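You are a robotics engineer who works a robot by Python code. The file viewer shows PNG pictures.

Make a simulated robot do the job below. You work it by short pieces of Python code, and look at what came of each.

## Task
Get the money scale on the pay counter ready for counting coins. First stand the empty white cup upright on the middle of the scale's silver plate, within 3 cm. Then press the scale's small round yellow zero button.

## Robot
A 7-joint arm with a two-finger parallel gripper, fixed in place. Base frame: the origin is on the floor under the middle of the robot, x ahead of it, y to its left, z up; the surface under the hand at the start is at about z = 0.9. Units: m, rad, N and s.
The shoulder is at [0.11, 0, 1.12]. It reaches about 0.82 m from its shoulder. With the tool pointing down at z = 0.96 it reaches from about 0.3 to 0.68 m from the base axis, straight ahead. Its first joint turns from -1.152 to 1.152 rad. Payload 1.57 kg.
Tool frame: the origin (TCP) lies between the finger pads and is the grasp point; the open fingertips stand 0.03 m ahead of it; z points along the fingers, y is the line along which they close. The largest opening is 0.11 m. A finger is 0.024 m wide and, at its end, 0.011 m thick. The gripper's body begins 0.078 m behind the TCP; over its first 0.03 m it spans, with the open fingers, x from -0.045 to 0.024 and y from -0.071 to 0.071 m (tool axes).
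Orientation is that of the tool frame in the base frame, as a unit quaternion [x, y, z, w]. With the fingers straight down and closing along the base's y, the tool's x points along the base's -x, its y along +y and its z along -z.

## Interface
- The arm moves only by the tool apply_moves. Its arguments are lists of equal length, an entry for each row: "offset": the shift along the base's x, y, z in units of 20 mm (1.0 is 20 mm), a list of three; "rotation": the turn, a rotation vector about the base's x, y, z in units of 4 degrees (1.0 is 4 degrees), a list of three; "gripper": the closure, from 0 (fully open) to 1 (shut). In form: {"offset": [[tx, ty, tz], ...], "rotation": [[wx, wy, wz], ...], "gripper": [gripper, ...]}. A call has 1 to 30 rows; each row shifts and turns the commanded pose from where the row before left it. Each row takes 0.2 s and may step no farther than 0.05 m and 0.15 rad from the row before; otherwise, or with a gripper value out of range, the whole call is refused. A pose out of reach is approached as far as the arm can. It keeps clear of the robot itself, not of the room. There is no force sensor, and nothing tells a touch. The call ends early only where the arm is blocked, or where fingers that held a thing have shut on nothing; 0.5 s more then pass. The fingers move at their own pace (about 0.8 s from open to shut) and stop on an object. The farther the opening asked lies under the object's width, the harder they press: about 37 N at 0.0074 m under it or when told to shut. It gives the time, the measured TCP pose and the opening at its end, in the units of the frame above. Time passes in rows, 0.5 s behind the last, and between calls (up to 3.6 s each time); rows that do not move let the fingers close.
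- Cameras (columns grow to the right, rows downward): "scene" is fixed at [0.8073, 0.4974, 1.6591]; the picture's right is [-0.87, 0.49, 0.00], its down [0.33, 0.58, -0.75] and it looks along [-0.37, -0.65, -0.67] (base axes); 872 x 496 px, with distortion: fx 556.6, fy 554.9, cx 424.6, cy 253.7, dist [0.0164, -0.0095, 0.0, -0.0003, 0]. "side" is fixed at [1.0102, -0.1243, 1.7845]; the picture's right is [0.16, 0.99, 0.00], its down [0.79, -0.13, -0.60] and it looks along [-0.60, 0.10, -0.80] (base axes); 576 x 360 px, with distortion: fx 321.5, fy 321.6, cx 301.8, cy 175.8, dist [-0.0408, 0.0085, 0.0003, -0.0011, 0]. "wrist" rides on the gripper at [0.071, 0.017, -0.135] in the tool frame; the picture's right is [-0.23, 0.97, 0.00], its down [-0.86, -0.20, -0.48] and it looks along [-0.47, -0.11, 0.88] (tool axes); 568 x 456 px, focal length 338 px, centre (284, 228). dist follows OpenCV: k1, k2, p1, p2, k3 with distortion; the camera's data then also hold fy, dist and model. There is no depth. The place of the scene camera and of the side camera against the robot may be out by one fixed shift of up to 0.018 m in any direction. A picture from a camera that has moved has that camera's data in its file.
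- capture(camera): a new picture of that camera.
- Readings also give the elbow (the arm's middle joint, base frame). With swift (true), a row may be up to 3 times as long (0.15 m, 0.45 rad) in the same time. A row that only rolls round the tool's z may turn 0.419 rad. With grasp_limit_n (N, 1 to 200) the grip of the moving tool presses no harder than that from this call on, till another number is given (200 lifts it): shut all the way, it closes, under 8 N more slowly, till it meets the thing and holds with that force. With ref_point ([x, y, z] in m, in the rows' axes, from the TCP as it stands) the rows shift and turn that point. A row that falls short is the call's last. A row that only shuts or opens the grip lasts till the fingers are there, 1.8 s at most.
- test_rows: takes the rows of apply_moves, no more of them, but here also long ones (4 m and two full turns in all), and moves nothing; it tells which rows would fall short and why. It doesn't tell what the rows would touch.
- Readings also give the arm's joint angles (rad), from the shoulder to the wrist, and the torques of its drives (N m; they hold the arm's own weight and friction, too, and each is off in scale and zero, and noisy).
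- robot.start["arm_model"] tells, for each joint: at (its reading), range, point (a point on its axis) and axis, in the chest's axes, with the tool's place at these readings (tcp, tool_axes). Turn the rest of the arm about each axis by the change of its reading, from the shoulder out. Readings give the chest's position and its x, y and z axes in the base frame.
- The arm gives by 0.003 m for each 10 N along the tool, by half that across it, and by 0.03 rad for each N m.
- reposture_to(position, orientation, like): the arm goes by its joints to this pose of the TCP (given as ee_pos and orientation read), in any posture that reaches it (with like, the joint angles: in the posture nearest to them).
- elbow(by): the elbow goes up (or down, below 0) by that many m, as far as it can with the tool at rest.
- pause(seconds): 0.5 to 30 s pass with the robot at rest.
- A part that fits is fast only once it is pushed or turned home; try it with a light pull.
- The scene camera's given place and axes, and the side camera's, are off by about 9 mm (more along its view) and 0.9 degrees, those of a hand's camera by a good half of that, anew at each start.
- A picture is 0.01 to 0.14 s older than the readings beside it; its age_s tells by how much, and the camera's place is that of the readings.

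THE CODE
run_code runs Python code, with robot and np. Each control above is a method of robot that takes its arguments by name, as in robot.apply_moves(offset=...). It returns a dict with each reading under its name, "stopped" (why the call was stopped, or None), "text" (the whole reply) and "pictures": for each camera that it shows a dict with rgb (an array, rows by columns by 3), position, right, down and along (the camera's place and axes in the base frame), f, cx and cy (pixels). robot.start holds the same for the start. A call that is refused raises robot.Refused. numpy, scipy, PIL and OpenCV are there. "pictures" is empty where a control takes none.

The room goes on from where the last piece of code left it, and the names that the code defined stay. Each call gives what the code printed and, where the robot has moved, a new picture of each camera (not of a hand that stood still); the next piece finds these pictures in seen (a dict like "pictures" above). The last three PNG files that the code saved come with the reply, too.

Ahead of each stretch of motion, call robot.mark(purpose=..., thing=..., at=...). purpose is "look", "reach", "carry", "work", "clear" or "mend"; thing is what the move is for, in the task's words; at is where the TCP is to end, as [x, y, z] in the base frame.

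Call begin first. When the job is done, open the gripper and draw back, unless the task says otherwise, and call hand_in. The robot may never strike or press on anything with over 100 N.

Request:
begin()

```text
The code runs in /workdir/runs/start0.
time: 0.0
ee_pos: [0.2995, -0.2018, 1.2794]
orientation: [0.0, 1.0, 0.0, 0.001]
width: 0.1098
joint angles: [0.632, 0.024, -0.017, 1.405, 0.0, 1.712, -0.649]
joint torques: [-0.15, -4.56, 0.09, -3.86, -0.59, 0.06, -0.04]
elbow: [0.1375, -0.0215, 1.4576]
chest position: [0.1097, 0.0002, 1.1196]
chest axes: [[1.0, -0.0002, 0.0], [0.0002, 1.0, 0.0], [0.0, 0.0, 1.0]]
at 0 s; pictures: scene, wrist, side
```

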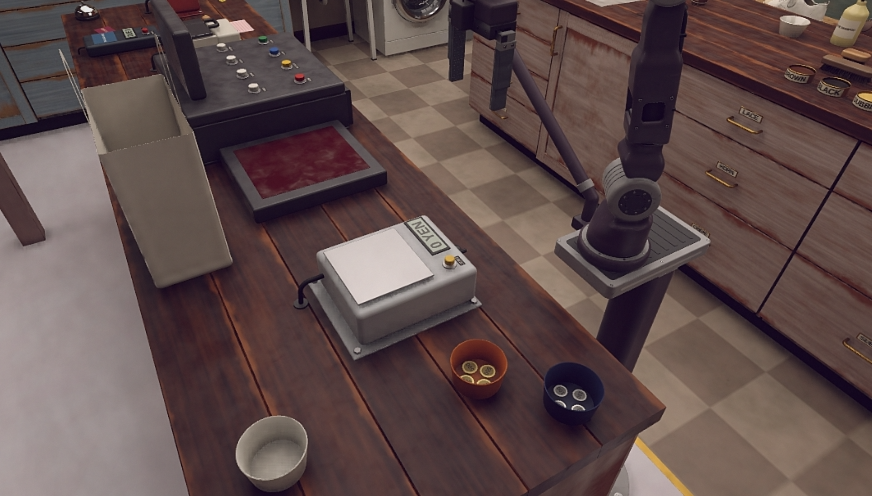

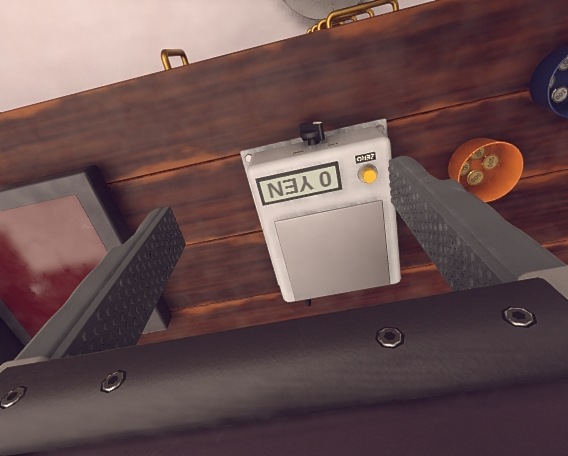

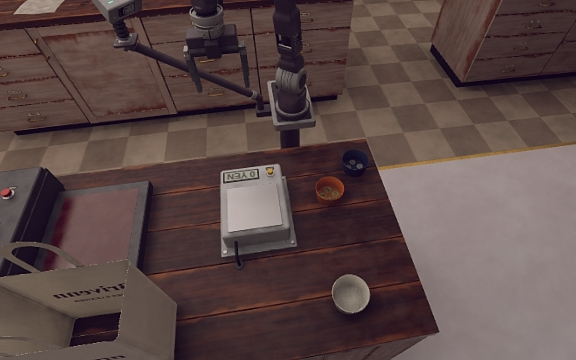

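```python
import cv2, json
from PIL import Image
S=robot.start
print({k:v for k,v in S.items() if k not in('pictures','text')})
for n,p in S['pictures'].items():
    print(n,{k:(v if k!='rgb' else v.shape) for k,v in p.items()})
def crop(p,x0,y0,x1,y1,s,name,grid=True):
    im=p['rgb'][y0:y1,x0:x1]
    im=cv2.resize(im,None,fx=s,fy=s,interpolation=cv2.INTER_CUBIC)
    Image.fromarray(im).save(name)
P=S['pictures']
crop(P['scene'],280,195,500,375,5,'a.png')
crop(P['side'],200,140,400,330,5,'b.png')
crop(P['wrist'],220,100,420,320,5,'c.png')
```

```text
{'stopped': None, 'time': 0.0, 'ee_pos': [0.2995, -0.2018, 1.2794], 'orientation': [0.0, 1.0, 0.0, 0.001], 'width': 0.1098, 'joint angles': [0.632, 0.024, -0.017, 1.405, 0.0, 1.712, -0.649], 'joint torques': [-0.15, -4.56, 0.09, -3.86, -0.59, 0.06, -0.04], 'elbow': [0.1375, -0.0215, 1.4576], 'chest position': [0.1097, 0.0002, 1.1196], 'chest axes': [[1.0, -0.0002, 0.0], [0.0002, 1.0, 0.0], [0.0, 0.0, 1.0]], 'arm_model': {'at': [0.63251, 0.02496, -0.01728, 1.40412, 0.00035, 1.71269, -0.64926], 'range': [[-1.11701, 1.11701], [-1.46608, 2.05949], [-2.56563, 2.56563], [0.03491, 2.56563], [-2.86234, 2.86234], [-2.00713, 2.00713], [-3.00197, 3.00197]], 'point': [[0.0, 0.0, -0.114], [0.0, 0.0, 0.0], [0.002, -0.0015, 0.1009], [0.0282, -0.0212, 0.3356], [0.0866, -0.0656, 0.3733], [0.1891, -0.2017, 0.3967], [0.1891, -0.2017, 0.3327]], 'axis': [[0.0, 0.0, -1.0], [0.5912, 0.8065, 0.0], [0.0201, -0.0147, 0.9997], [0.605, 0.7963, -0.0004], [0.7883, -0.5988, 0.1413], [0.6049, 0.7963, 0.0], [-0.0001, 0.0, -1.0]], 'slides': [False, False, False, False, False, False, False], 'tcp': [0.1891, -0.2017, 0.1597], 'tool_axes': [[-1.0, 0.0003, 0.0001], [0.0003, 1.0, 0.0], [-0.0001, 0.0, -1.0]]}}
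scene {'position': array([0.8073, 0.4974, 1.6591]), 'right': array([-0.8707,  0.4918,  0.    ]), 'down': array([ 0.3271,  0.5791, -0.7468]), 'along': array([-0.3673, -0.6502, -0.665 ]), 'f': 556.6, 'cx': 424.6, 'cy': 253.7, 'fy': 554.9, 'dist': array([ 0.0164, -0.0095,  0.    , -0.0003,  0.    ]), 'model': 'radial', 'age_s': 0.023, 'rgb': (496, 872, 3)}
wrist {'position': array([ 0.2269, -0.1861,  1.4152]), 'right': array([2.284e-01, 9.735e-01, 9.000e-04]), 'down': array([ 0.8555, -0.2011,  0.4772]), 'along': array([ 0.4647, -0.1082, -0.8788]), 'f': 337.7, 'cx': 284.0, 'cy': 228.0, 'age_s': 0.046, 'rgb': (456, 568, 3)}
side {'position': array([ 1.0102, -0.1243,  1.7845]), 'right': array([0.1599, 0.9871, 0.    ]), 'down': array([ 0.7864, -0.1274, -0.6044]), 'along': array([-0.5966,  0.0966, -0.7967]), 'f': 321.5, 'cx': 301.8, 'cy': 175.8, 'fy': 321.6, 'dist': array([-0.0408,  0.0085,  0.0003, -0.0011,  0.    ]), 'model': 'radial', 'age_s': 0.05, 'rgb': (360, 576, 3)}
at 0 s; pictures: a.png, b.png, c.png
```

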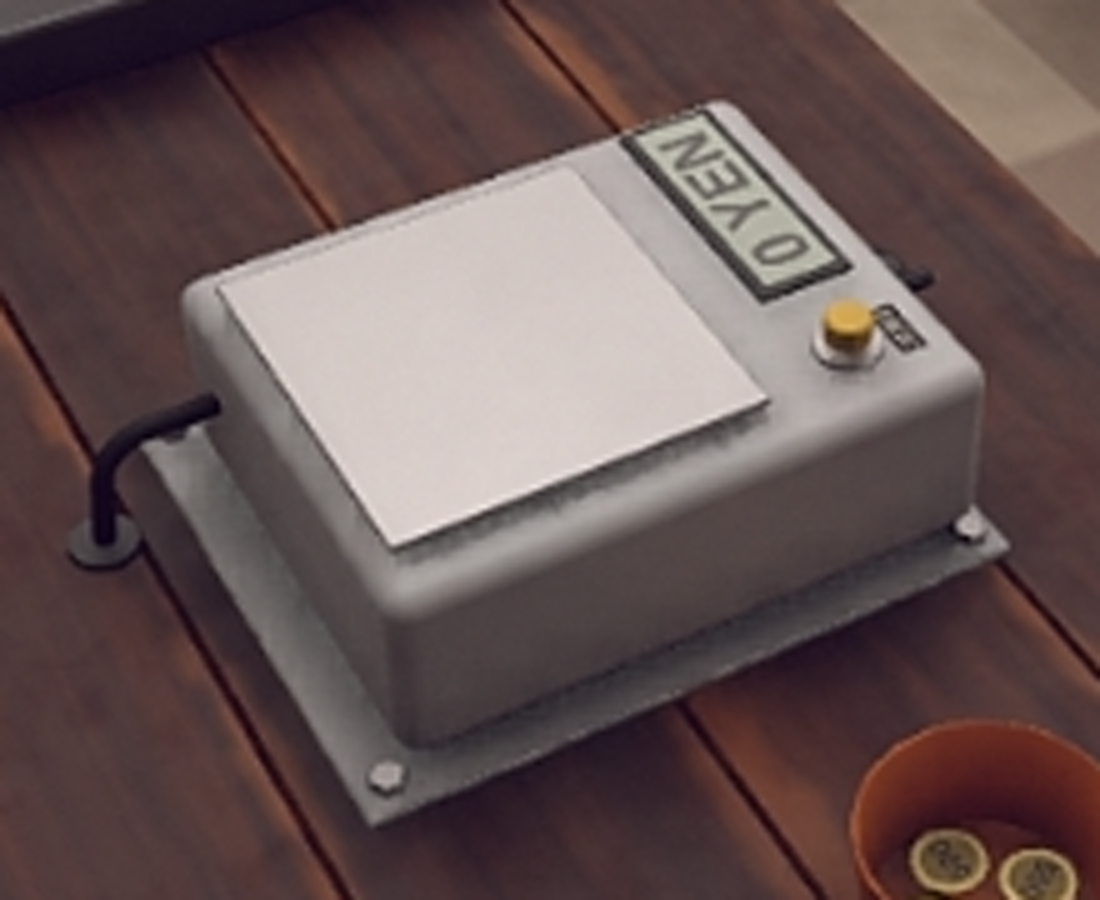

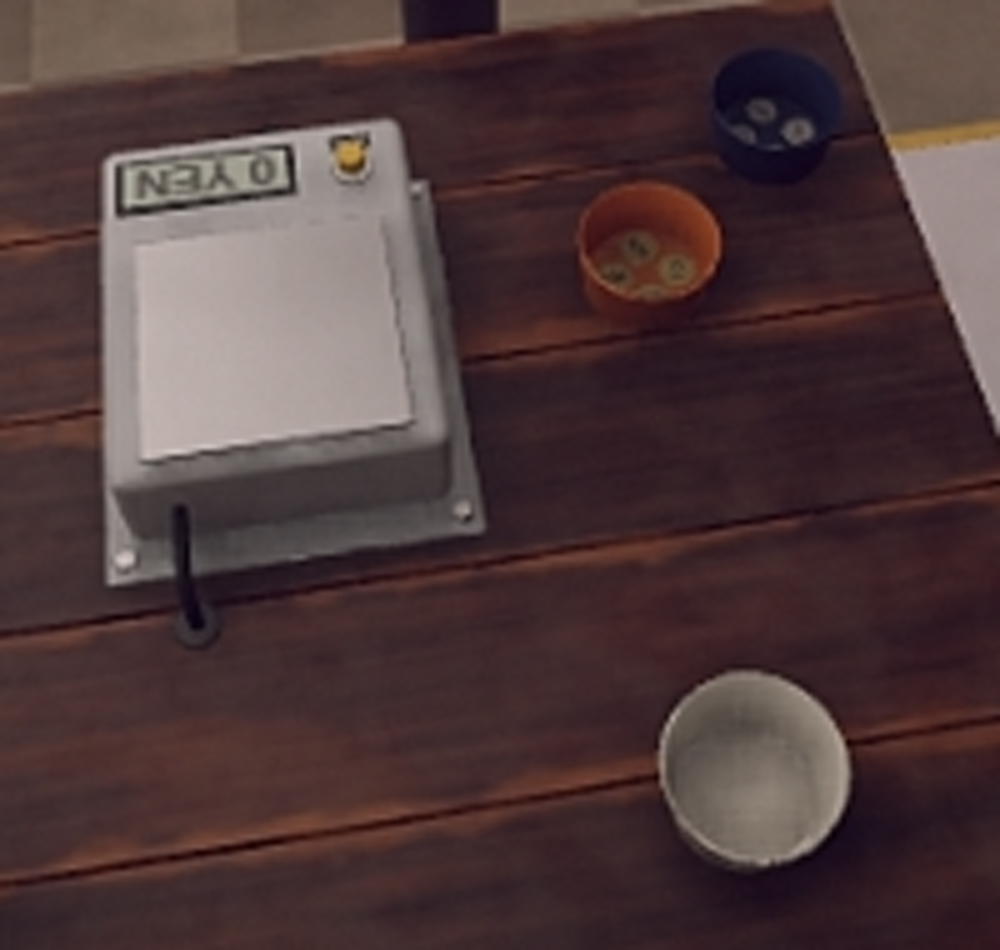

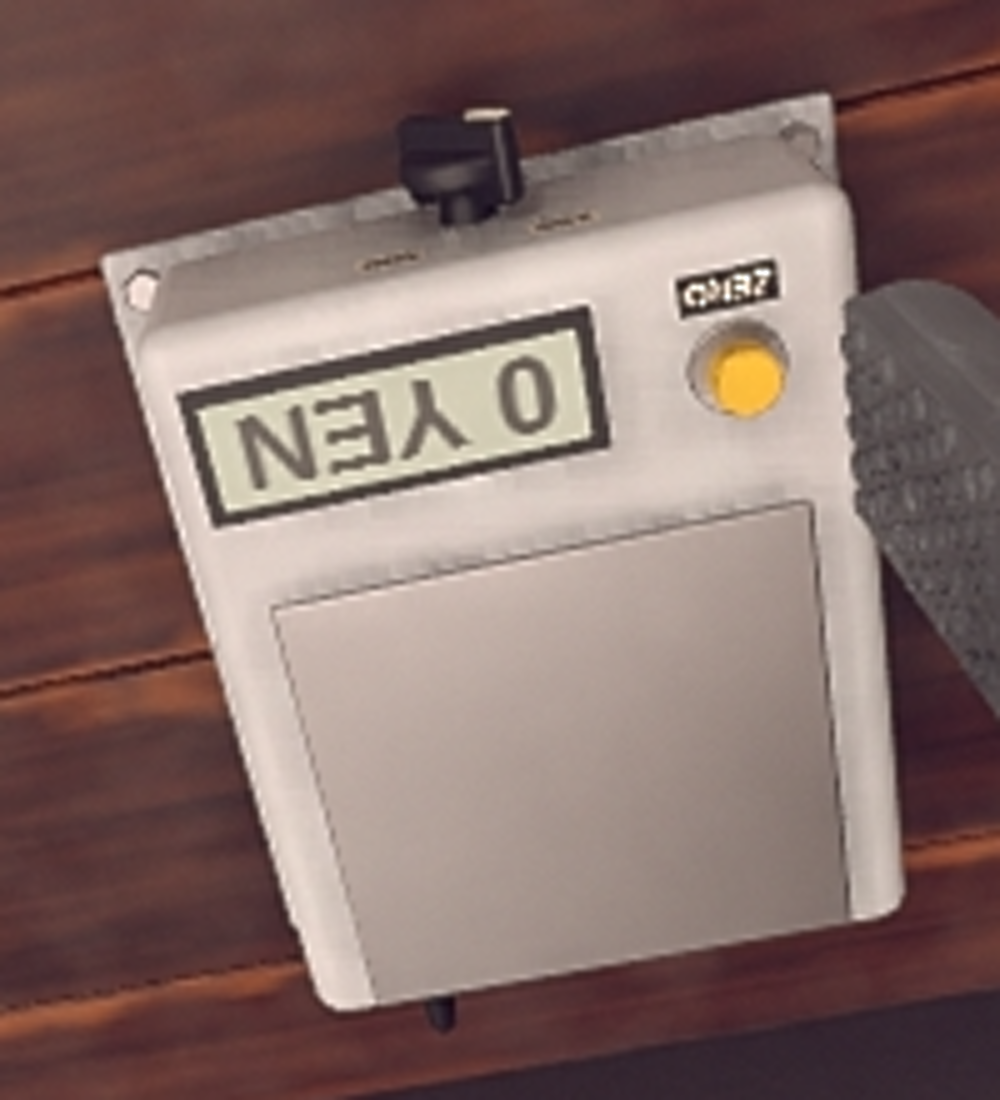

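```python
from scipy.spatial.transform import Rotation as R
from scipy.optimize import least_squares
def K(p): return np.array([[p['f'],0,p['cx']],[0,p.get('fy',p['f']),p['cy']],[0,0,1.]])
def Rm(p):
    M=np.array([p['right'],p['down'],p['along']]).T
    u,_,v=np.linalg.svd(M); return u@v
def ray(p,uv):
    d=np.array(p.get('dist',np.zeros(5)),float)
    x=cv2.undistortPoints(np.array([[uv]],float),K(p),d)[0,0]
    v=Rm(p)@np.array([x[0],x[1],1]); return np.array(p['position']),v/np.linalg.norm(v)
def proj(p,X):
    X=np.atleast_2d(np.array(X,float))
    Xc=(X-p['position'])@Rm(p)
    d=np.array(p.get('dist',np.zeros(5)),float)
    return cv2.projectPoints(Xc,np.zeros(3),np.zeros(3),K(p),d)[0][:,0]
def tri(obs):
    A=np.zeros((3,3));b=np.zeros(3);rs=[ray(p,uv) for p,uv in obs]
    for o,v in rs:
        M=np.eye(3)-np.outer(v,v);A+=M;b+=M@o
    X=np.linalg.solve(A,b)
    return X,[np.linalg.norm(np.cross(X-o,v)) for o,v in rs]
def onz(p,uv,z):
    o,v=ray(p,uv);return o+v*(z-o[2])/v[2]
def un(x0,y0,s): return lambda x,y:(x0+(x+.5)/s-.5,y0+(y+.5)/s-.5)
a=un(280,195,5);b=un(200,140,5);c=un(220,100,5)
F={'pl_near_-y':dict(scene=a(568,165),side=b(135,244),wrist=c(273,608)),
'pl_near_+y':dict(scene=a(768,400),side=b(383,215),wrist=c(811,502)),
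'pl_far_+y':dict(scene=a(393,546),side=b(413,421),wrist=c(851,918)),
'pl_far_-y':dict(scene=a(218,288),side=b(141,461),wrist=c(377,1003)),
'btn':dict(scene=a(848,316),side=b(350,153),wrist=c(748,380)),
'base_near+y':dict(scene=a(1012,545),side=b(428,180),wrist=c(830,93)),
'base_far+y':dict(scene=a(373,826),side=b(486,529)),
'disp1':dict(scene=a(762,303),side=b(297,194),wrist=c(611,446)),
'disp2':dict(scene=a(853,266),side=b(293,143),wrist=c(589,306)),
'disp3':dict(scene=a(617,138),side=b(116,217),wrist=c(216,528)),
'bolt_far+y':dict(scene=a(387,774),side=b(463,510)),
}
np.set_printoptions(precision=4,suppress=True)
for k,o in F.items():
    print(k,tri([(P[n],uv) for n,uv in o.items()]))
    if 'wrist' in o:
        for pr in (('scene','side'),('scene','wrist'),('side','wrist')):
            print('    ',pr,tri([(P[n],o[n]) for n in pr]))
crop(P['scene'],220,400,330,496,9,'a.png')
crop(P['side'],320,262,385,327,14,'b.png')
crop(P['scene'],420,0,740,320,3,'c.png')
```

```text
pl_near_-y (array([ 0.4406, -0.2542,  0.9917]), [np.float64(0.011875023410969144), np.float64(0.011362504206545831), np.float64(0.005693007286504903)])
     ('scene', 'side') (array([ 0.4433, -0.2556,  0.9949]), [np.float64(0.011187868928816264), np.float64(0.011187868928816354)])
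     ('scene', 'wrist') (array([ 0.4465, -0.2546,  0.9819]), [np.float64(0.005452725232921033), np.float64(0.00545272523292119)])
     ('side', 'wrist') (array([ 0.4336, -0.2529,  0.9996]), [np.float64(0.004851327610667371), np.float64(0.004851327610667333)])
pl_near_+y (array([ 0.441 , -0.1039,  0.9926]), [np.float64(0.010624725894946663), np.float64(0.010203912761769978), np.float64(0.005989957397258339)])
     ('scene', 'side') (array([ 0.4414, -0.1077,  0.9912]), [np.float64(0.009894769860435599), np.float64(0.009894769860435628)])
     ('scene', 'wrist') (array([ 0.4464, -0.1005,  0.9862]), [np.float64(0.0055018088723050385), np.float64(0.005501808872305044)])
     ('side', 'wrist') (array([ 0.435 , -0.1048,  1.0006]), [np.float64(0.004698311140072997), np.float64(0.004698311140073019)])
pl_far_+y (array([ 0.5844, -0.1037,  0.9937]), [np.float64(0.009966958859094308), np.float64(0.010234733041499649), np.float64(0.004218394982601871)])
     ('scene', 'side') (array([ 0.5844, -0.1067,  0.9922]), [np.float64(0.009813058118810137), np.float64(0.009813058118810374)])
     ('scene', 'wrist') (array([ 0.5912, -0.1007,  0.9879]), [np.float64(0.0035146427278297137), np.float64(0.0035146427278296513)])
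     ('side', 'wrist') (array([ 0.5774, -0.1051,  1.0005]), [np.float64(0.00388102903824882), np.float64(0.0038810290382488557)])
pl_far_-y (array([ 0.5857, -0.2542,  0.992 ]), [np.float64(0.010271123496557524), np.float64(0.010728299205477064), np.float64(0.0031800985289861007)])
     ('scene', 'side') (array([ 0.5861, -0.2559,  0.9924]), [np.float64(0.0103653860801761), np.float64(0.01036538608017605)])
     ('scene', 'wrist') (array([ 0.593 , -0.2542,  0.9841]), [np.float64(0.002472114933567522), np.float64(0.0024721149335674244)])
     ('side', 'wrist') (array([ 0.5785, -0.254 ,  0.999 ]), [np.float64(0.0037970736164165825), np.float64(0.003797073616416579)])
btn (array([ 0.3987, -0.1189,  1.0022]), [np.float64(0.011533745881679224), np.float64(0.010710469022653808), np.float64(0.006559023061931228)])
     ('scene', 'side') (array([ 0.3996, -0.1226,  1.0014]), [np.float64(0.010564380043569459), np.float64(0.010564380043569502)])
     ('scene', 'wrist') (array([ 0.4039, -0.1157,  0.9949]), [np.float64(0.006303644200382365), np.float64(0.006303644200382553)])
     ('side', 'wrist') (array([ 0.3927, -0.1195,  1.0109]), [np.float64(0.004930080914526714), np.float64(0.0049300809145266826)])
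base_near+y (array([ 0.3549, -0.0689,  0.9076]), [np.float64(0.011655299609684285), np.float64(0.010480260928010134), np.float64(0.00610164134816403)])
     ('scene', 'side') (array([ 0.3553, -0.0724,  0.9058]), [np.float64(0.010593175215336394), np.float64(0.010593175215336465)])
     ('scene', 'wrist') (array([ 0.3592, -0.0657,  0.9002]), [np.float64(0.0065458825629491), np.float64(0.0065458825629490045)])
     ('side', 'wrist') (array([ 0.3502, -0.0703,  0.9182]), [np.float64(0.004368133432239402), np.float64(0.004368133432239439)])
base_far+y (array([ 0.6147, -0.071 ,  0.9039]), [np.float64(0.01065320133087153), np.float64(0.010653201330871635)])
disp1 (array([ 0.4143, -0.1541,  0.9878]), [np.float64(0.01099034060581765), np.float64(0.010987527113958477), np.float64(0.005883975503069846)])
     ('scene', 'side') (array([ 0.4144, -0.158 ,  0.9864]), [np.float64(0.010511486862194736), np.float64(0.01051148686219475)])
     ('scene', 'wrist') (array([ 0.4196, -0.1514,  0.9801]), [np.float64(0.005273606056605786), np.float64(0.005273606056605806)])
     ('side', 'wrist') (array([ 0.4086, -0.1545,  0.9968]), [np.float64(0.005057749847316904), np.float64(0.005057749847316901)])
disp2 (array([ 0.3746, -0.154 ,  0.9887]), [np.float64(0.011524894414407702), np.float64(0.010677392121233677), np.float64(0.0061775318259271825)])
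     ('scene', 'side') (array([ 0.376 , -0.1572,  0.9888]), [np.float64(0.010619048991574589), np.float64(0.010619048991574629)])
     ('scene', 'wrist') (array([ 0.3793, -0.1518,  0.9806]), [np.float64(0.0061698224588415075), np.float64(0.0061698224588416)])
     ('side', 'wrist') (array([ 0.3691, -0.1541,  0.9978]), [np.float64(0.004743818999742027), np.float64(0.004743818999741962)])
disp3 (array([ 0.4145, -0.2651,  0.9871]), [np.float64(0.011178039785708043), np.float64(0.01132905798467706), np.float64(0.006279759860523209)])
     ('scene', 'side') (array([ 0.4162, -0.2679,  0.9887]), [np.float64(0.010754211010383636), np.float64(0.010754211010383891)])
     ('scene', 'wrist') (array([ 0.4198, -0.2649,  0.9778]), [np.float64(0.005460686879946713), np.float64(0.005460686879946793)])
     ('side', 'wrist') (array([ 0.4084, -0.2638,  0.9951]), [np.float64(0.005777929453775944), np.float64(0.00577792945377588)])
bolt_far+y (array([ 0.6037, -0.0831,  0.9113]), [np.float64(0.010332232899187029), np.float64(0.010332232899187041)])
at 0 s; pictures: a.png, b.png, c.png
```

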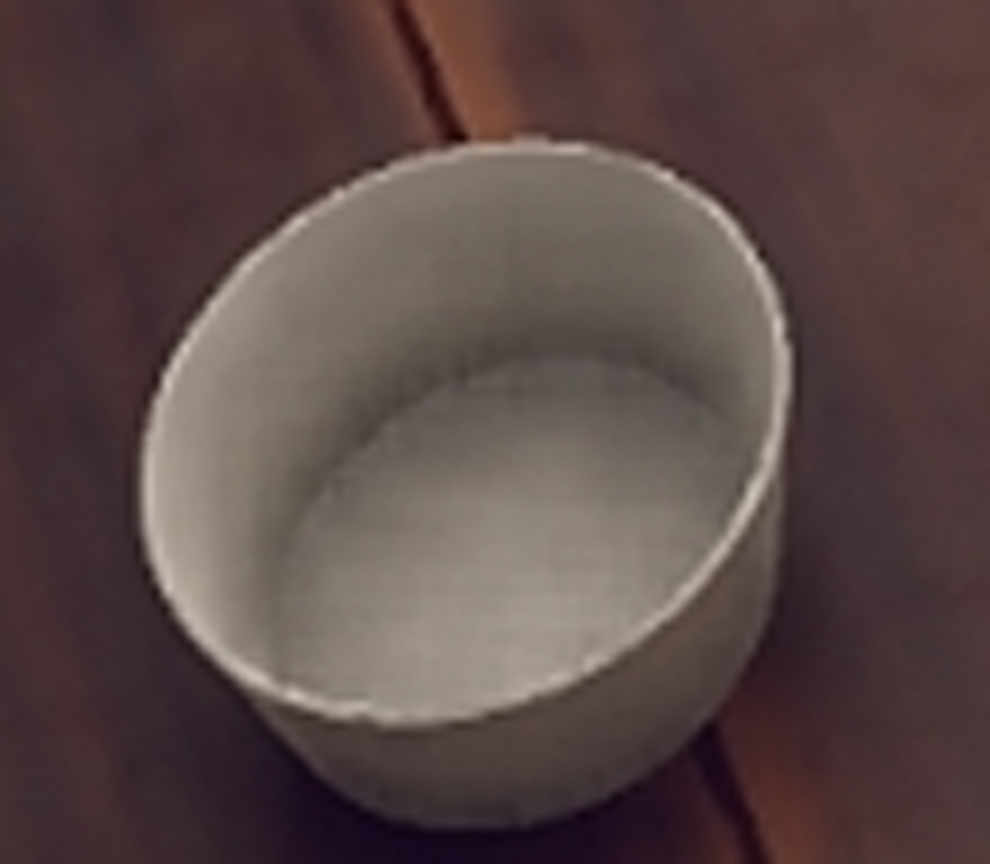

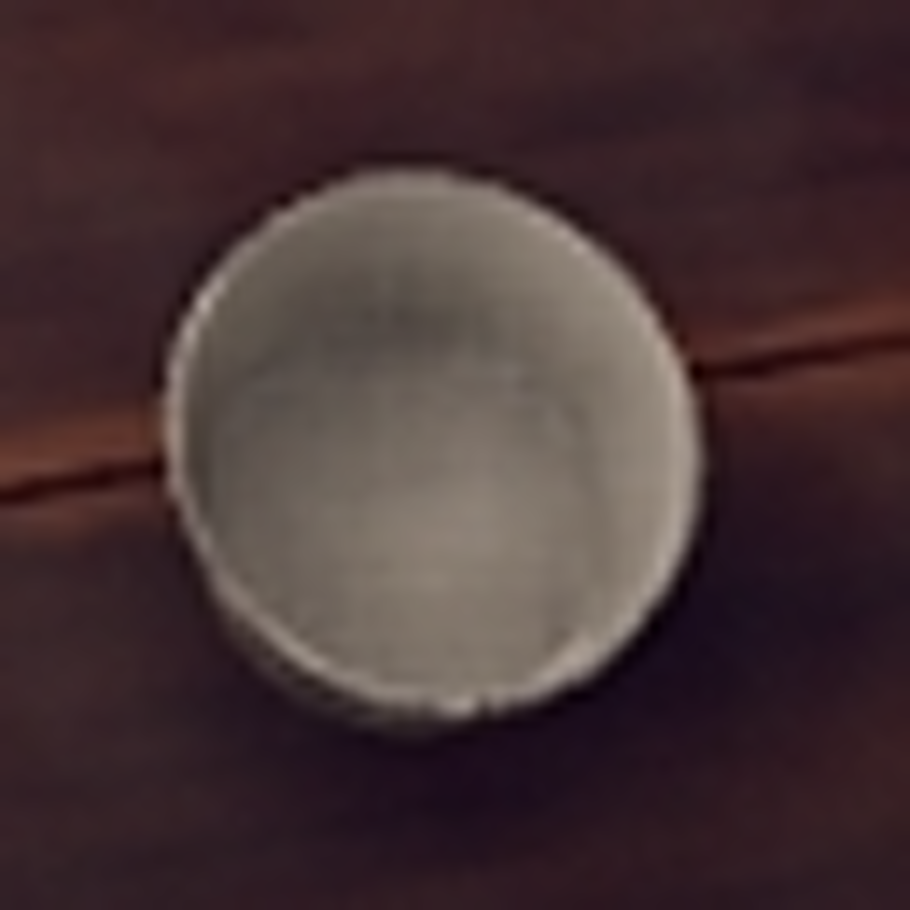

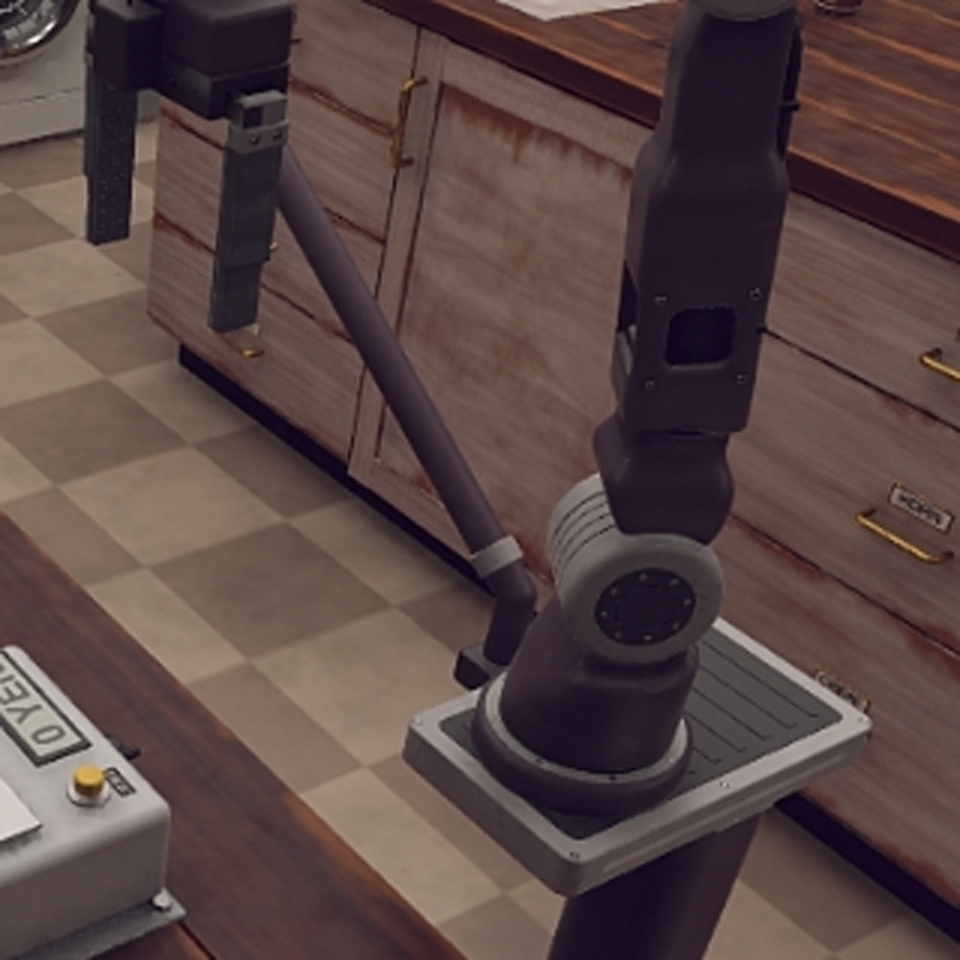

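```python
def overlay(p,x0,y0,x1,y1,s,name,pts=(),col=(0,255,0)):
    im=p['rgb'][y0:y1,x0:x1]
    im=cv2.resize(im,None,fx=s,fy=s,interpolation=cv2.INTER_CUBIC)
    im=(255*(im/255.)**0.7).astype(np.uint8)
    if len(pts):
        for u,v in proj(p,pts):
            cv2.circle(im,(int((u-x0+.5)*s),int((v-y0+.5)*s)),2,col,-1)
    Image.fromarray(im).save(name)
T=np.array(S['ee_pos'])
tips=[T+[dx,sy*(0.055+t),-0.03] for dx in(-.012,.012) for sy in(-1,1) for t in (0,.011)]
overlay(P['scene'],435,20,535,125,9,'a.png',tips)
overlay(P['side'],175,20,275,110,10,'b.png',tips)
overlay(P['wrist'],0,100,568,400,2,'c.png',tips)
```

```text
at 0 s; pictures: a.png, b.png, c.png
```

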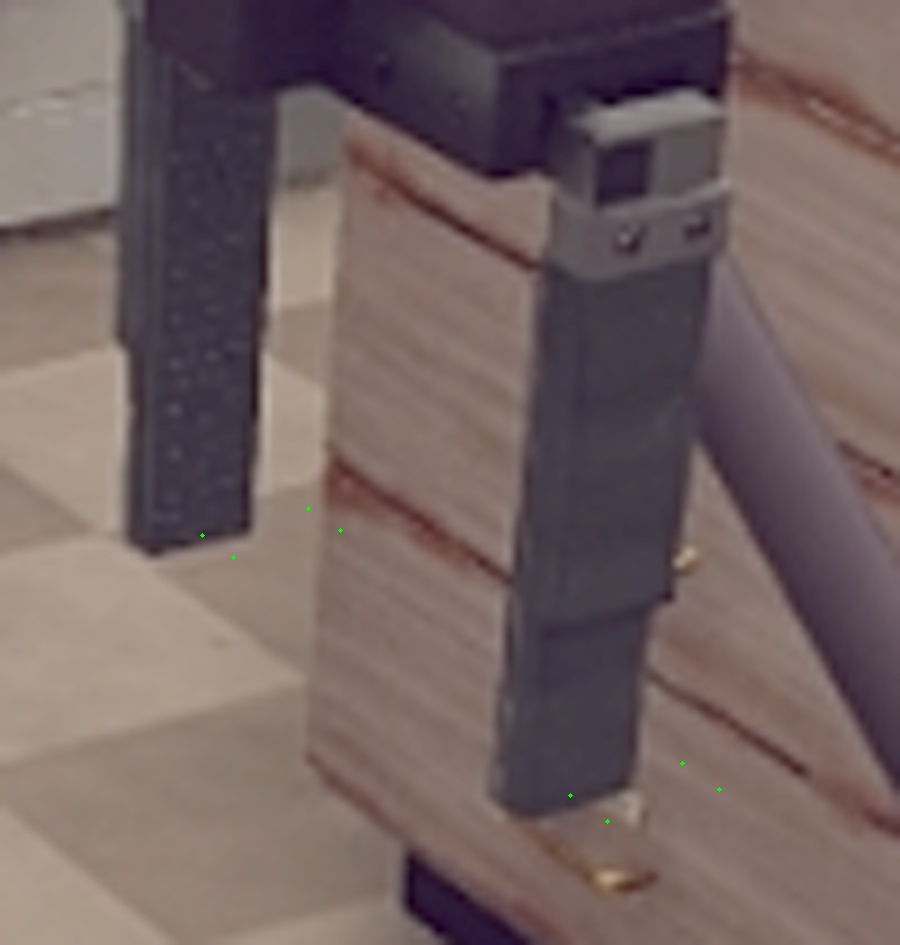

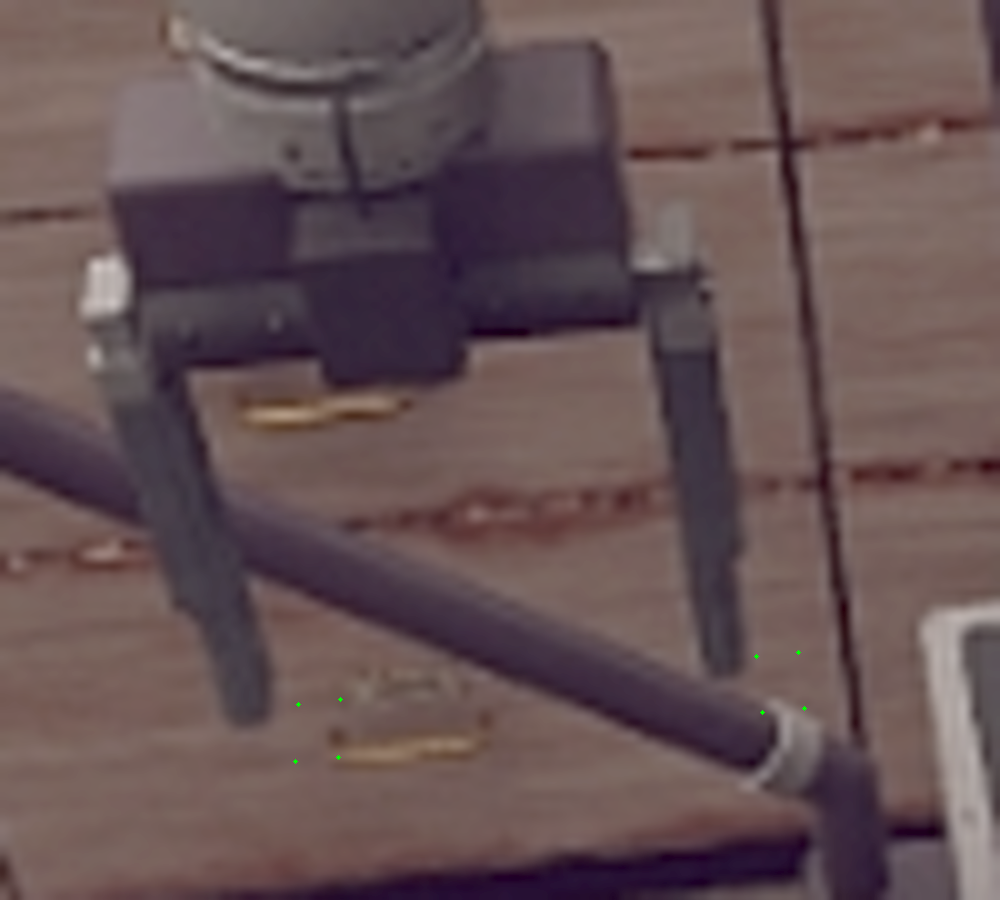

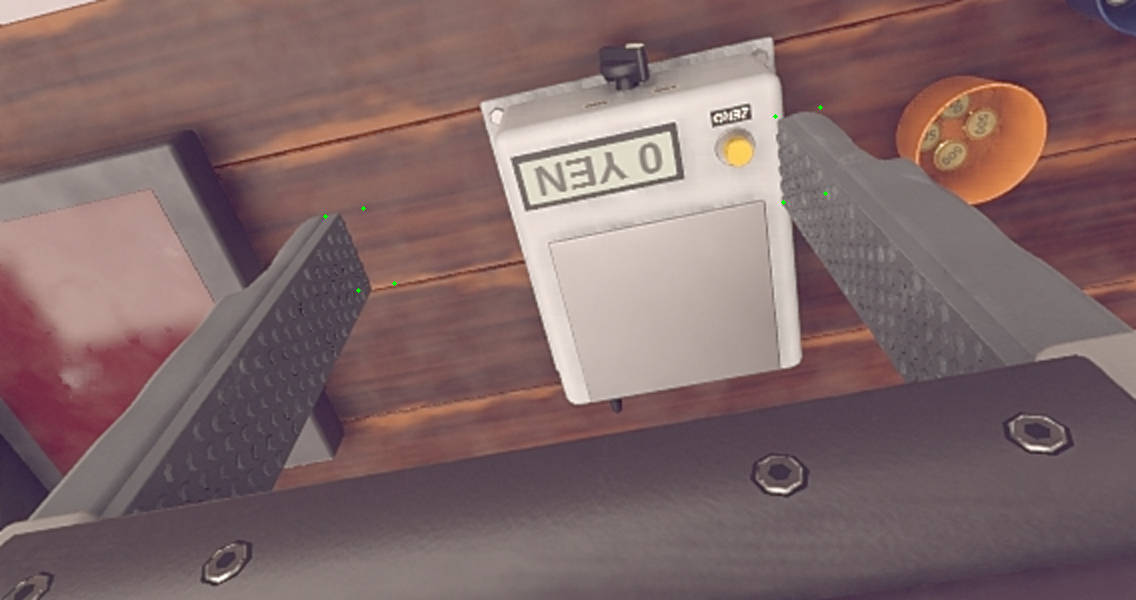

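```python
overlay(P['scene'],540,170,730,440,4,'a.png')
overlay(P['side'],250,60,400,210,7,'b.png')
overlay(P['scene'],200,100,420,240,5,'c.png')
```

```text
at 0 s; pictures: a.png, b.png, c.png
```

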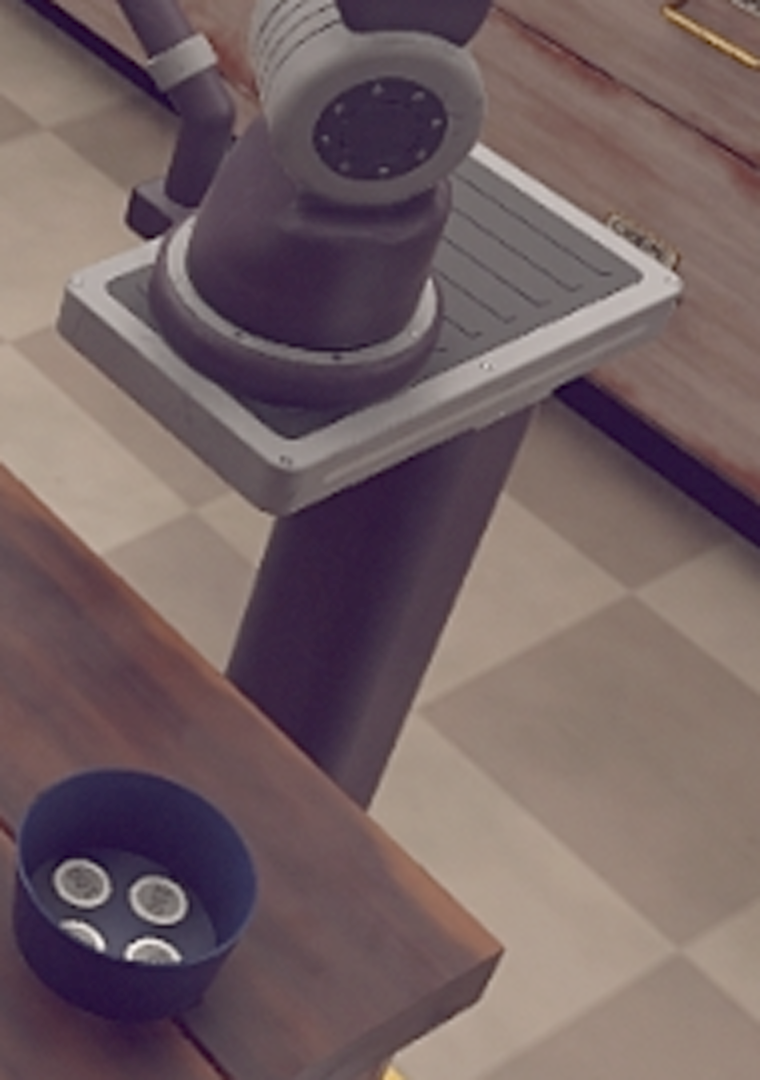

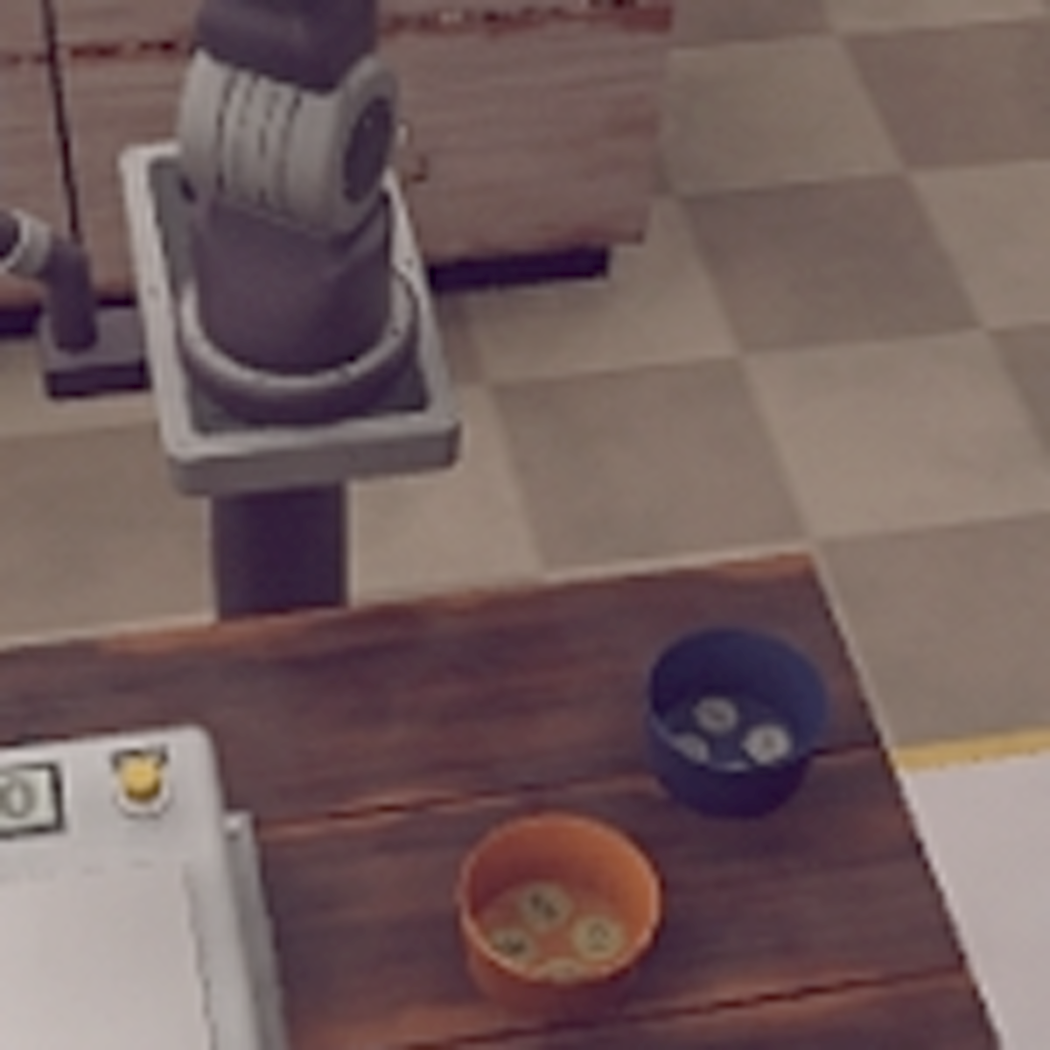

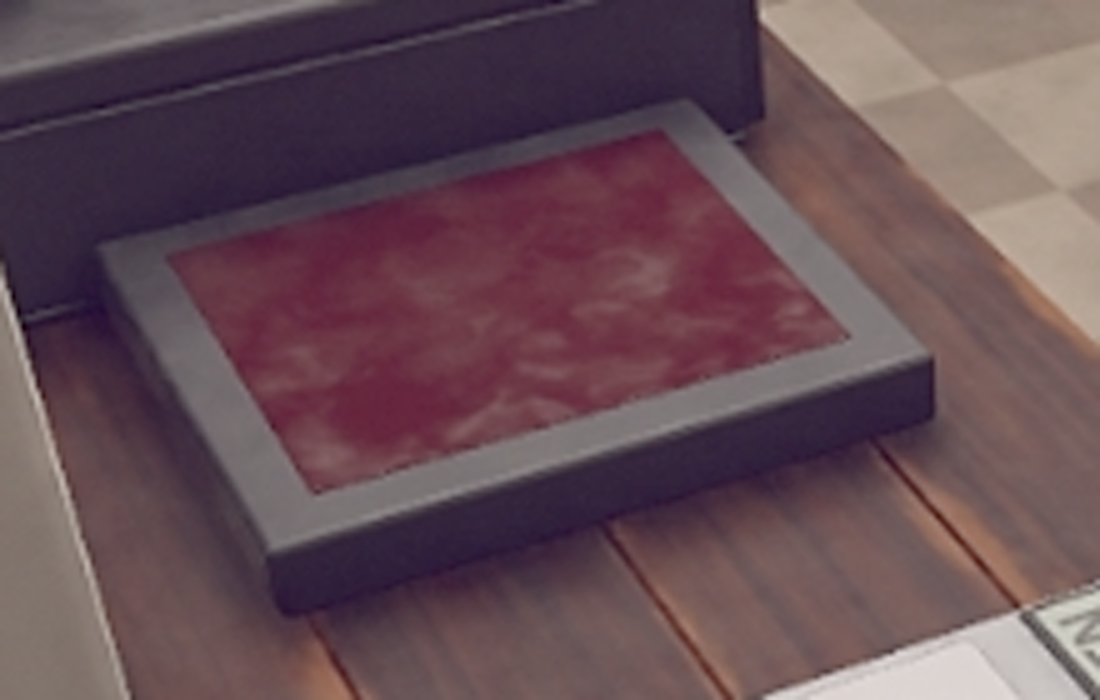

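```python
overlay(P['side'],0,155,190,300,6,'a.png')
overlay(P['wrist'],420,30,568,220,5,'b.png')
overlay(P['scene'],435,325,620,435,6,'c.png')
```

```text
at 0 s; pictures: a.png, b.png, c.png
```

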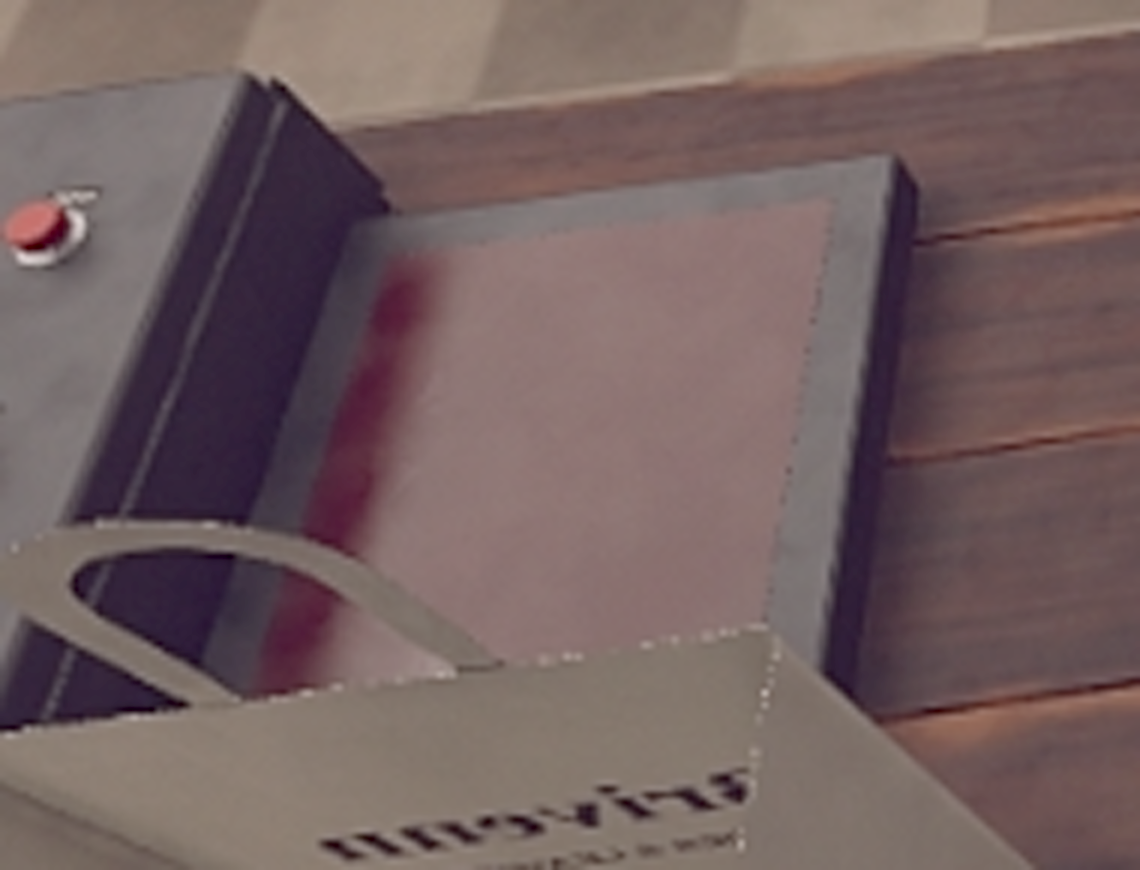

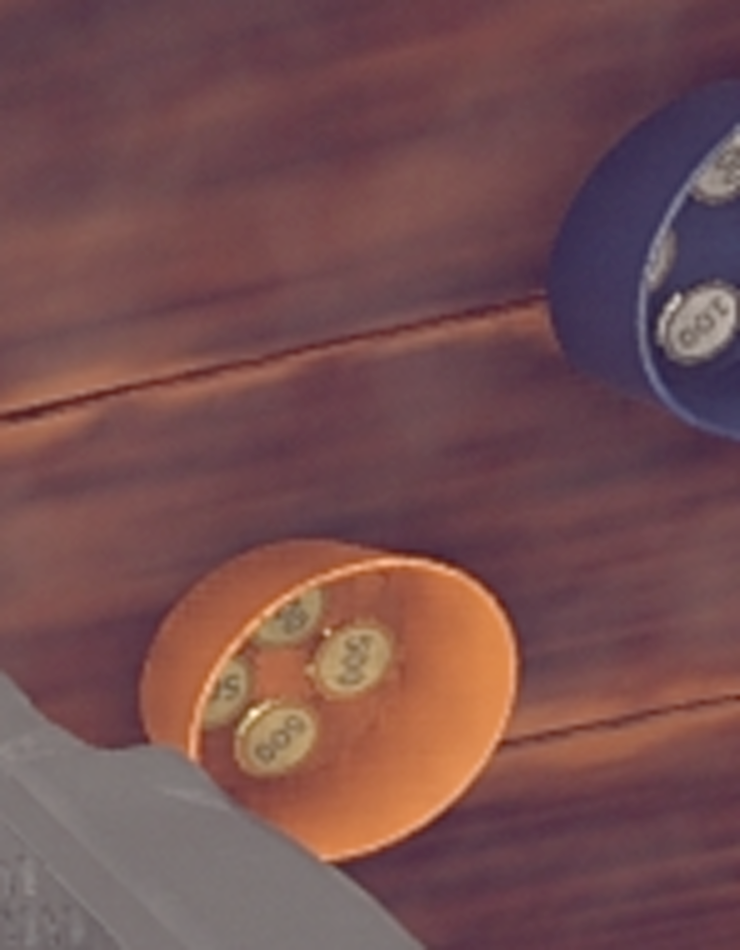

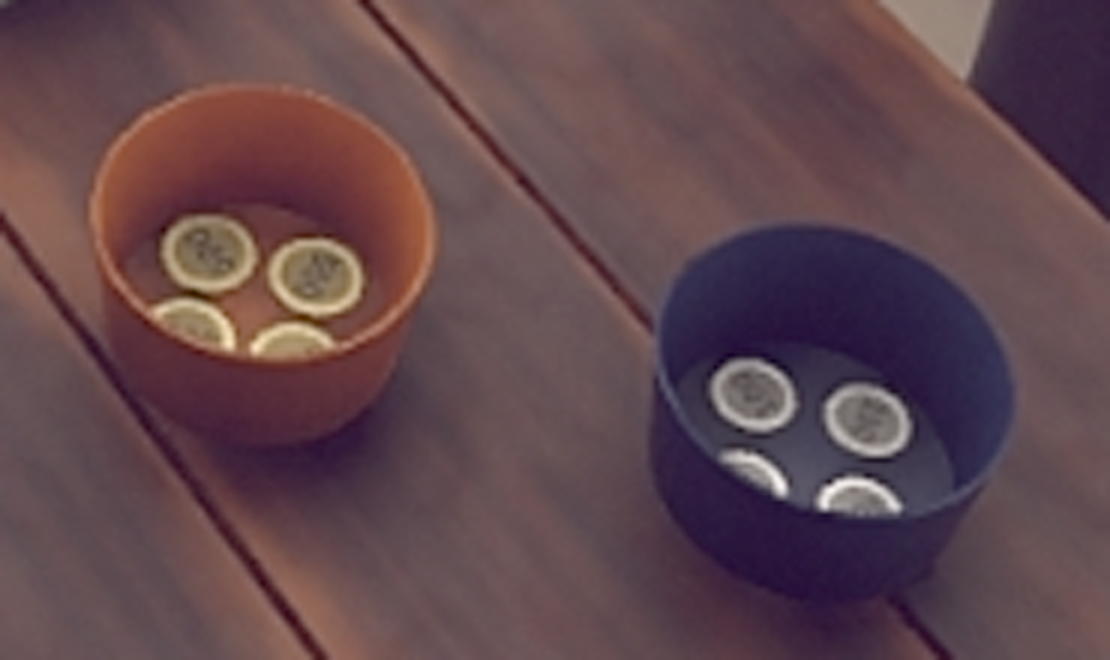

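```python
s1=un(540,170,4);d1=un(250,60,7);s2=un(200,100,5);d2=un(0,155,6);w2=un(420,30,5);s3=un(435,325,6);w1=un(0,100,2)
sf=un(435,20,9);df=un(175,20,10)
F.update({
'counter_corner':dict(scene=s1(503,951),side=d1(812,552)),
'rb1':dict(scene=s1(290,441),side=d1(428,408)),
'rb2':dict(scene=s1(103,285),side=d1(193,433)),
'shoulder_cap':dict(scene=s1(380,130),side=d1(368,148)),
'tray1':dict(scene=s2(851,336),side=d2(834,199),wrist=w1(153,189)),
'tray2':dict(scene=s2(660,129),side=d2(392,256)),
'coin_o':dict(scene=s3(316,276),side=d1(543,905),wrist=w2(287,612)),
'coin_o2':dict(scene=s3(209,253),side=d1(510,947)),
'coin_b':dict(scene=s3(867,420),side=d1(716,715)),
'grommet':dict(scene=a(103,545),side=b(197,625)),
'redbtn':dict(scene=(300.5,76.5),side=d2(35,224)),
})
# views: name -> (picture, camera kind, tool pose)
def pose(r): return np.array(r['ee_pos']),R.from_quat(r['orientation']).as_matrix()
V={'scene':(P['scene'],'scene'),'side':(P['side'],'side'),'wrist':(P['wrist'],'wrist')}
def corr(p,x):
    q=dict(p);M=Rm(p);M2=M@R.from_rotvec(x[3:]).as_matrix()
    q['position']=p['position']+M@x[:3];q['right'],q['down'],q['along']=M2.T;return q
# fingertip obs: (view, reading, toolx sign, tool y sign, outer?, uv, sigma)
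FT=[('scene',S,-1,-1,0,sf(150,553),1),('scene',S,1,-1,0,sf(250,532),1),('scene',S,-1,1,0,sf(492,797),1),('scene',S,-1,1,1,sf(528,817),1),('scene',S,1,1,1,sf(637,790),1),
('side',S,-1,-1,0,df(270,724),1),('side',S,-1,-1,1,df(226,727),1),('side',S,-1,1,0,df(704,679),1),('side',S,-1,1,1,df(745,675),1),
('wrist',S,1,-1,0,w1(340,213),3),('wrist',S,-1,-1,0,w1(371,289),3),('wrist',S,1,1,0,w1(779,119),3),('wrist',S,-1,1,0,w1(786,205),3)]
LEVEL=[['pl_near_-y','pl_near_+y','pl_far_+y','pl_far_-y'],['disp1','disp2','disp3'],['base_near+y','base_far+y'],['tray1','tray2'],['coin_o','coin_o2','coin_b'],['rb1','rb2']]
kinds=['scene','side','wrist']
def bundle(extra=None,ex0=()):
    names=list(F)
    X0=np.array([tri([(V[n][0],uv) for n,uv in F[k].items()])[0] for k in names])
    ne=len(ex0)
    def unpack(x):
        C={n:corr(p,x[6*kinds.index(k):6*kinds.index(k)+6]) for n,(p,k) in V.items()}
        return C,x[18:20],x[20:20+ne],dict(zip(names,x[20+ne:].reshape(-1,3)))
    def res(x):
        C,g,e,X=unpack(x);r=[]
        for n in V:
            ks=[k for k in names if n in F[k]]
            if ks: r+=list(((proj(C[n],[X[k] for k in ks])-np.array([F[k][n] for k in ks]))/0.5).ravel())
        for n,rd,sx,sy,o,uv,sg in FT:
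            t,M=pose(rd)
            r+=list((proj(C[n],t+M@[sx*.0115,sy*(rd['width']/2+g[0]+o*.011),.03+g[1]])[0]-uv)/sg)
        r+=list(g/[.0015,.002])
        for i,k in enumerate(kinds):
            sp=np.array([.008,.008,.011,.01,.01,.01]) if k!='wrist' else np.array([.003,.003,.005,.006,.006,.006])
            r+=list(x[6*i:6*i+6]/sp)
        for L in LEVEL:
            z=np.array([X[k][2] for k in L]);r+=list((z-z.mean())/.0005)
        r.append((X['shoulder_cap'][2]-1.1196)/.002)
        d=X['shoulder_cap']-[.1097,.0002,0];r.append((d[0]*.8065-d[1]*.5912)/.002)
        r.append((X['rb1'][1]+X['rb2'][1])/.003);r.append((X['rb1'][0]-X['rb2'][0])/.002)
        if extra: r+=list(extra(C,X,e))
        return np.array(r)
    sol=least_squares(res,np.r_[np.zeros(20),ex0,X0.ravel()],loss='soft_l1',f_scale=2,x_scale=0.01)
    return sol,*unpack(sol.x)
sol,C,g,e,X=bundle()
print(sol.cost,sol.x[:18].reshape(3,6),g)
for k in X: print(k,X[k],{n:np.round(proj(C[n],X[k])[0]-uv,1) for n,uv in F[k].items()})
cs=un(220,400,9);cd=un(320,262,14)
RIM={'scene':[cs(*q) for q in[(520,146),(620,155),(700,197),(760,275),(786,360),(772,450),(725,535),(660,617),(590,665),(500,705),(410,722),(300,700),(220,650),(165,570),(148,490),(165,390),(230,280),(330,198),(420,160)]],
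'side':[cd(*q) for q in[(410,177),(500,188),(580,235),(650,315),(690,410),(692,490),(655,590),(590,660),(520,698),(450,708),(380,695),(310,660),(240,595),(190,500),(174,420),(200,310),(260,235),(330,192)]]}
def rimres(C,e):
    r=[]
    for n,L in RIM.items():
        for uv in L:
            q=onz(C[n],uv,e[2]);r.append((np.linalg.norm(q[:2]-e[:2])-e[3])/.001)
    return np.array(r)
s=least_squares(lambda e:rimres(C,e),[.73,.06,.96,.047]);print(s.x,s.fun.std())
foot=[cs(*q) for q in[(330,775),(400,818),(480,831),(560,820),(640,783),(710,720),(760,640)]]
for z in(.895,.9,.905):
    Q=np.array([onz(C['scene'],uv,z) for uv in foot]);print(z,np.linalg.norm(Q[:,:2]-s.x[:2],axis=1))
```

```text
9.03942210159359 [[ 0.0011  0.0006  0.0006  0.0018  0.0144  0.0035]
 [ 0.0065 -0.001   0.0046 -0.0085  0.0079  0.0033]
 [ 0.0022 -0.0001  0.006   0.0048  0.0031 -0.0049]] [ 0.001  -0.0012]
pl_near_-y [ 0.4367 -0.2452  0.9899] {'scene': array([ 0.4, -0. ]), 'side': array([-0.2,  0.2]), 'wrist': array([0. , 0.2])}
pl_near_+y [ 0.4379 -0.0958  0.9899] {'scene': array([0.1, 0. ]), 'side': array([-0. , -0.4]), 'wrist': array([-0. ,  0.2])}
pl_far_+y [ 0.5807 -0.0965  0.9902] {'scene': array([0. , 0.3]), 'side': array([-0.1, -0.1]), 'wrist': array([-0.2, -0. ])}
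pl_far_-y [ 0.5808 -0.2459  0.99  ] {'scene': array([-0.2, -0.2]), 'side': array([-0.1, -0. ]), 'wrist': array([ 0.2, -0.2])}
btn [ 0.3958 -0.1105  0.9988] {'scene': array([0.3, 0.1]), 'side': array([-0.,  0.]), 'wrist': array([-0.1,  0.2])}
base_near+y [ 0.352  -0.0606  0.9033] {'scene': array([-0.1,  0.2]), 'side': array([-0.3, -0.2]), 'wrist': array([ 0.1, -0. ])}
base_far+y [ 0.6117 -0.061   0.9033] {'scene': array([-0.1, -0. ]), 'side': array([ 0.1, -0.1])}
disp1 [ 0.4113 -0.1456  0.9854] {'scene': array([-0.3, -0.2]), 'side': array([ 0.1, -0.1]), 'wrist': array([ 0.1, -0.1])}
disp2 [ 0.3717 -0.1457  0.9855] {'scene': array([-0.1,  0.1]), 'side': array([-0.3,  0.1]), 'wrist': array([ 0.1, -0.1])}
disp3 [ 0.4109 -0.2554  0.9856] {'scene': array([-0. ,  0.1]), 'side': array([ 0.2, -0. ]), 'wrist': array([-0.1, -0. ])}
bolt_far+y [ 0.6003 -0.0732  0.9103] {'scene': array([-0.1,  0.1]), 'side': array([-0.1, -0.2])}
counter_corner [0.226  0.2629 0.8982] {'scene': array([ 0., -0.]), 'side': array([0. , 0.1])}
rb1 [0.1673 0.0614 0.9792] {'scene': array([-0., -0.]), 'side': array([ 0., -0.])}
rb2 [ 0.1674 -0.0606  0.9793] {'scene': array([ 0.1, -0.1]), 'side': array([-0.1,  0.3])}
shoulder_cap [0.1354 0.035  1.1193] {'scene': array([ 0. , -0.1]), 'side': array([0.1, 0.1])}
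tray1 [ 0.3508 -0.5311  0.9395] {'scene': array([0. , 0.1]), 'side': array([ 0.1, -0. ]), 'wrist': array([-0.1,  0. ])}
tray2 [ 0.3502 -0.7598  0.9395] {'scene': array([ 0., -0.]), 'side': array([0., 0.])}
coin_o [0.4319 0.0697 0.9054] {'scene': array([-0.2, -0.1]), 'side': array([0.2, 0.1]), 'wrist': array([ 0. , -0.2])}
coin_o2 [0.4527 0.0488 0.9054] {'scene': array([ 0.1, -0. ]), 'side': array([0. , 0.2])}
coin_b [0.332  0.1805 0.9053] {'scene': array([-0.1, -0. ]), 'side': array([ 0.1, -0.1])}
grommet [ 0.6425 -0.2321  0.8998] {'scene': array([ 0.1, -0.2]), 'side': array([0.1, 0.3])}
redbtn [ 0.3837 -0.8567  1.0426] {'scene': array([-0.,  0.]), 'side': array([-0., -0.])}
[0.7836 0.0508 0.9498 0.0474] 0.42533898983439294
0.895 [0.0385 0.0383 0.0383 0.0386 0.0387 0.0387 0.0391]
0.9 [0.0394 0.0402 0.0407 0.0413 0.0414 0.041  0.0407]
0.905 [0.0406 0.0421 0.0431 0.0439 0.044  0.0433 0.0425]
at 0 s; pictures: none, as the robot has not moved
```

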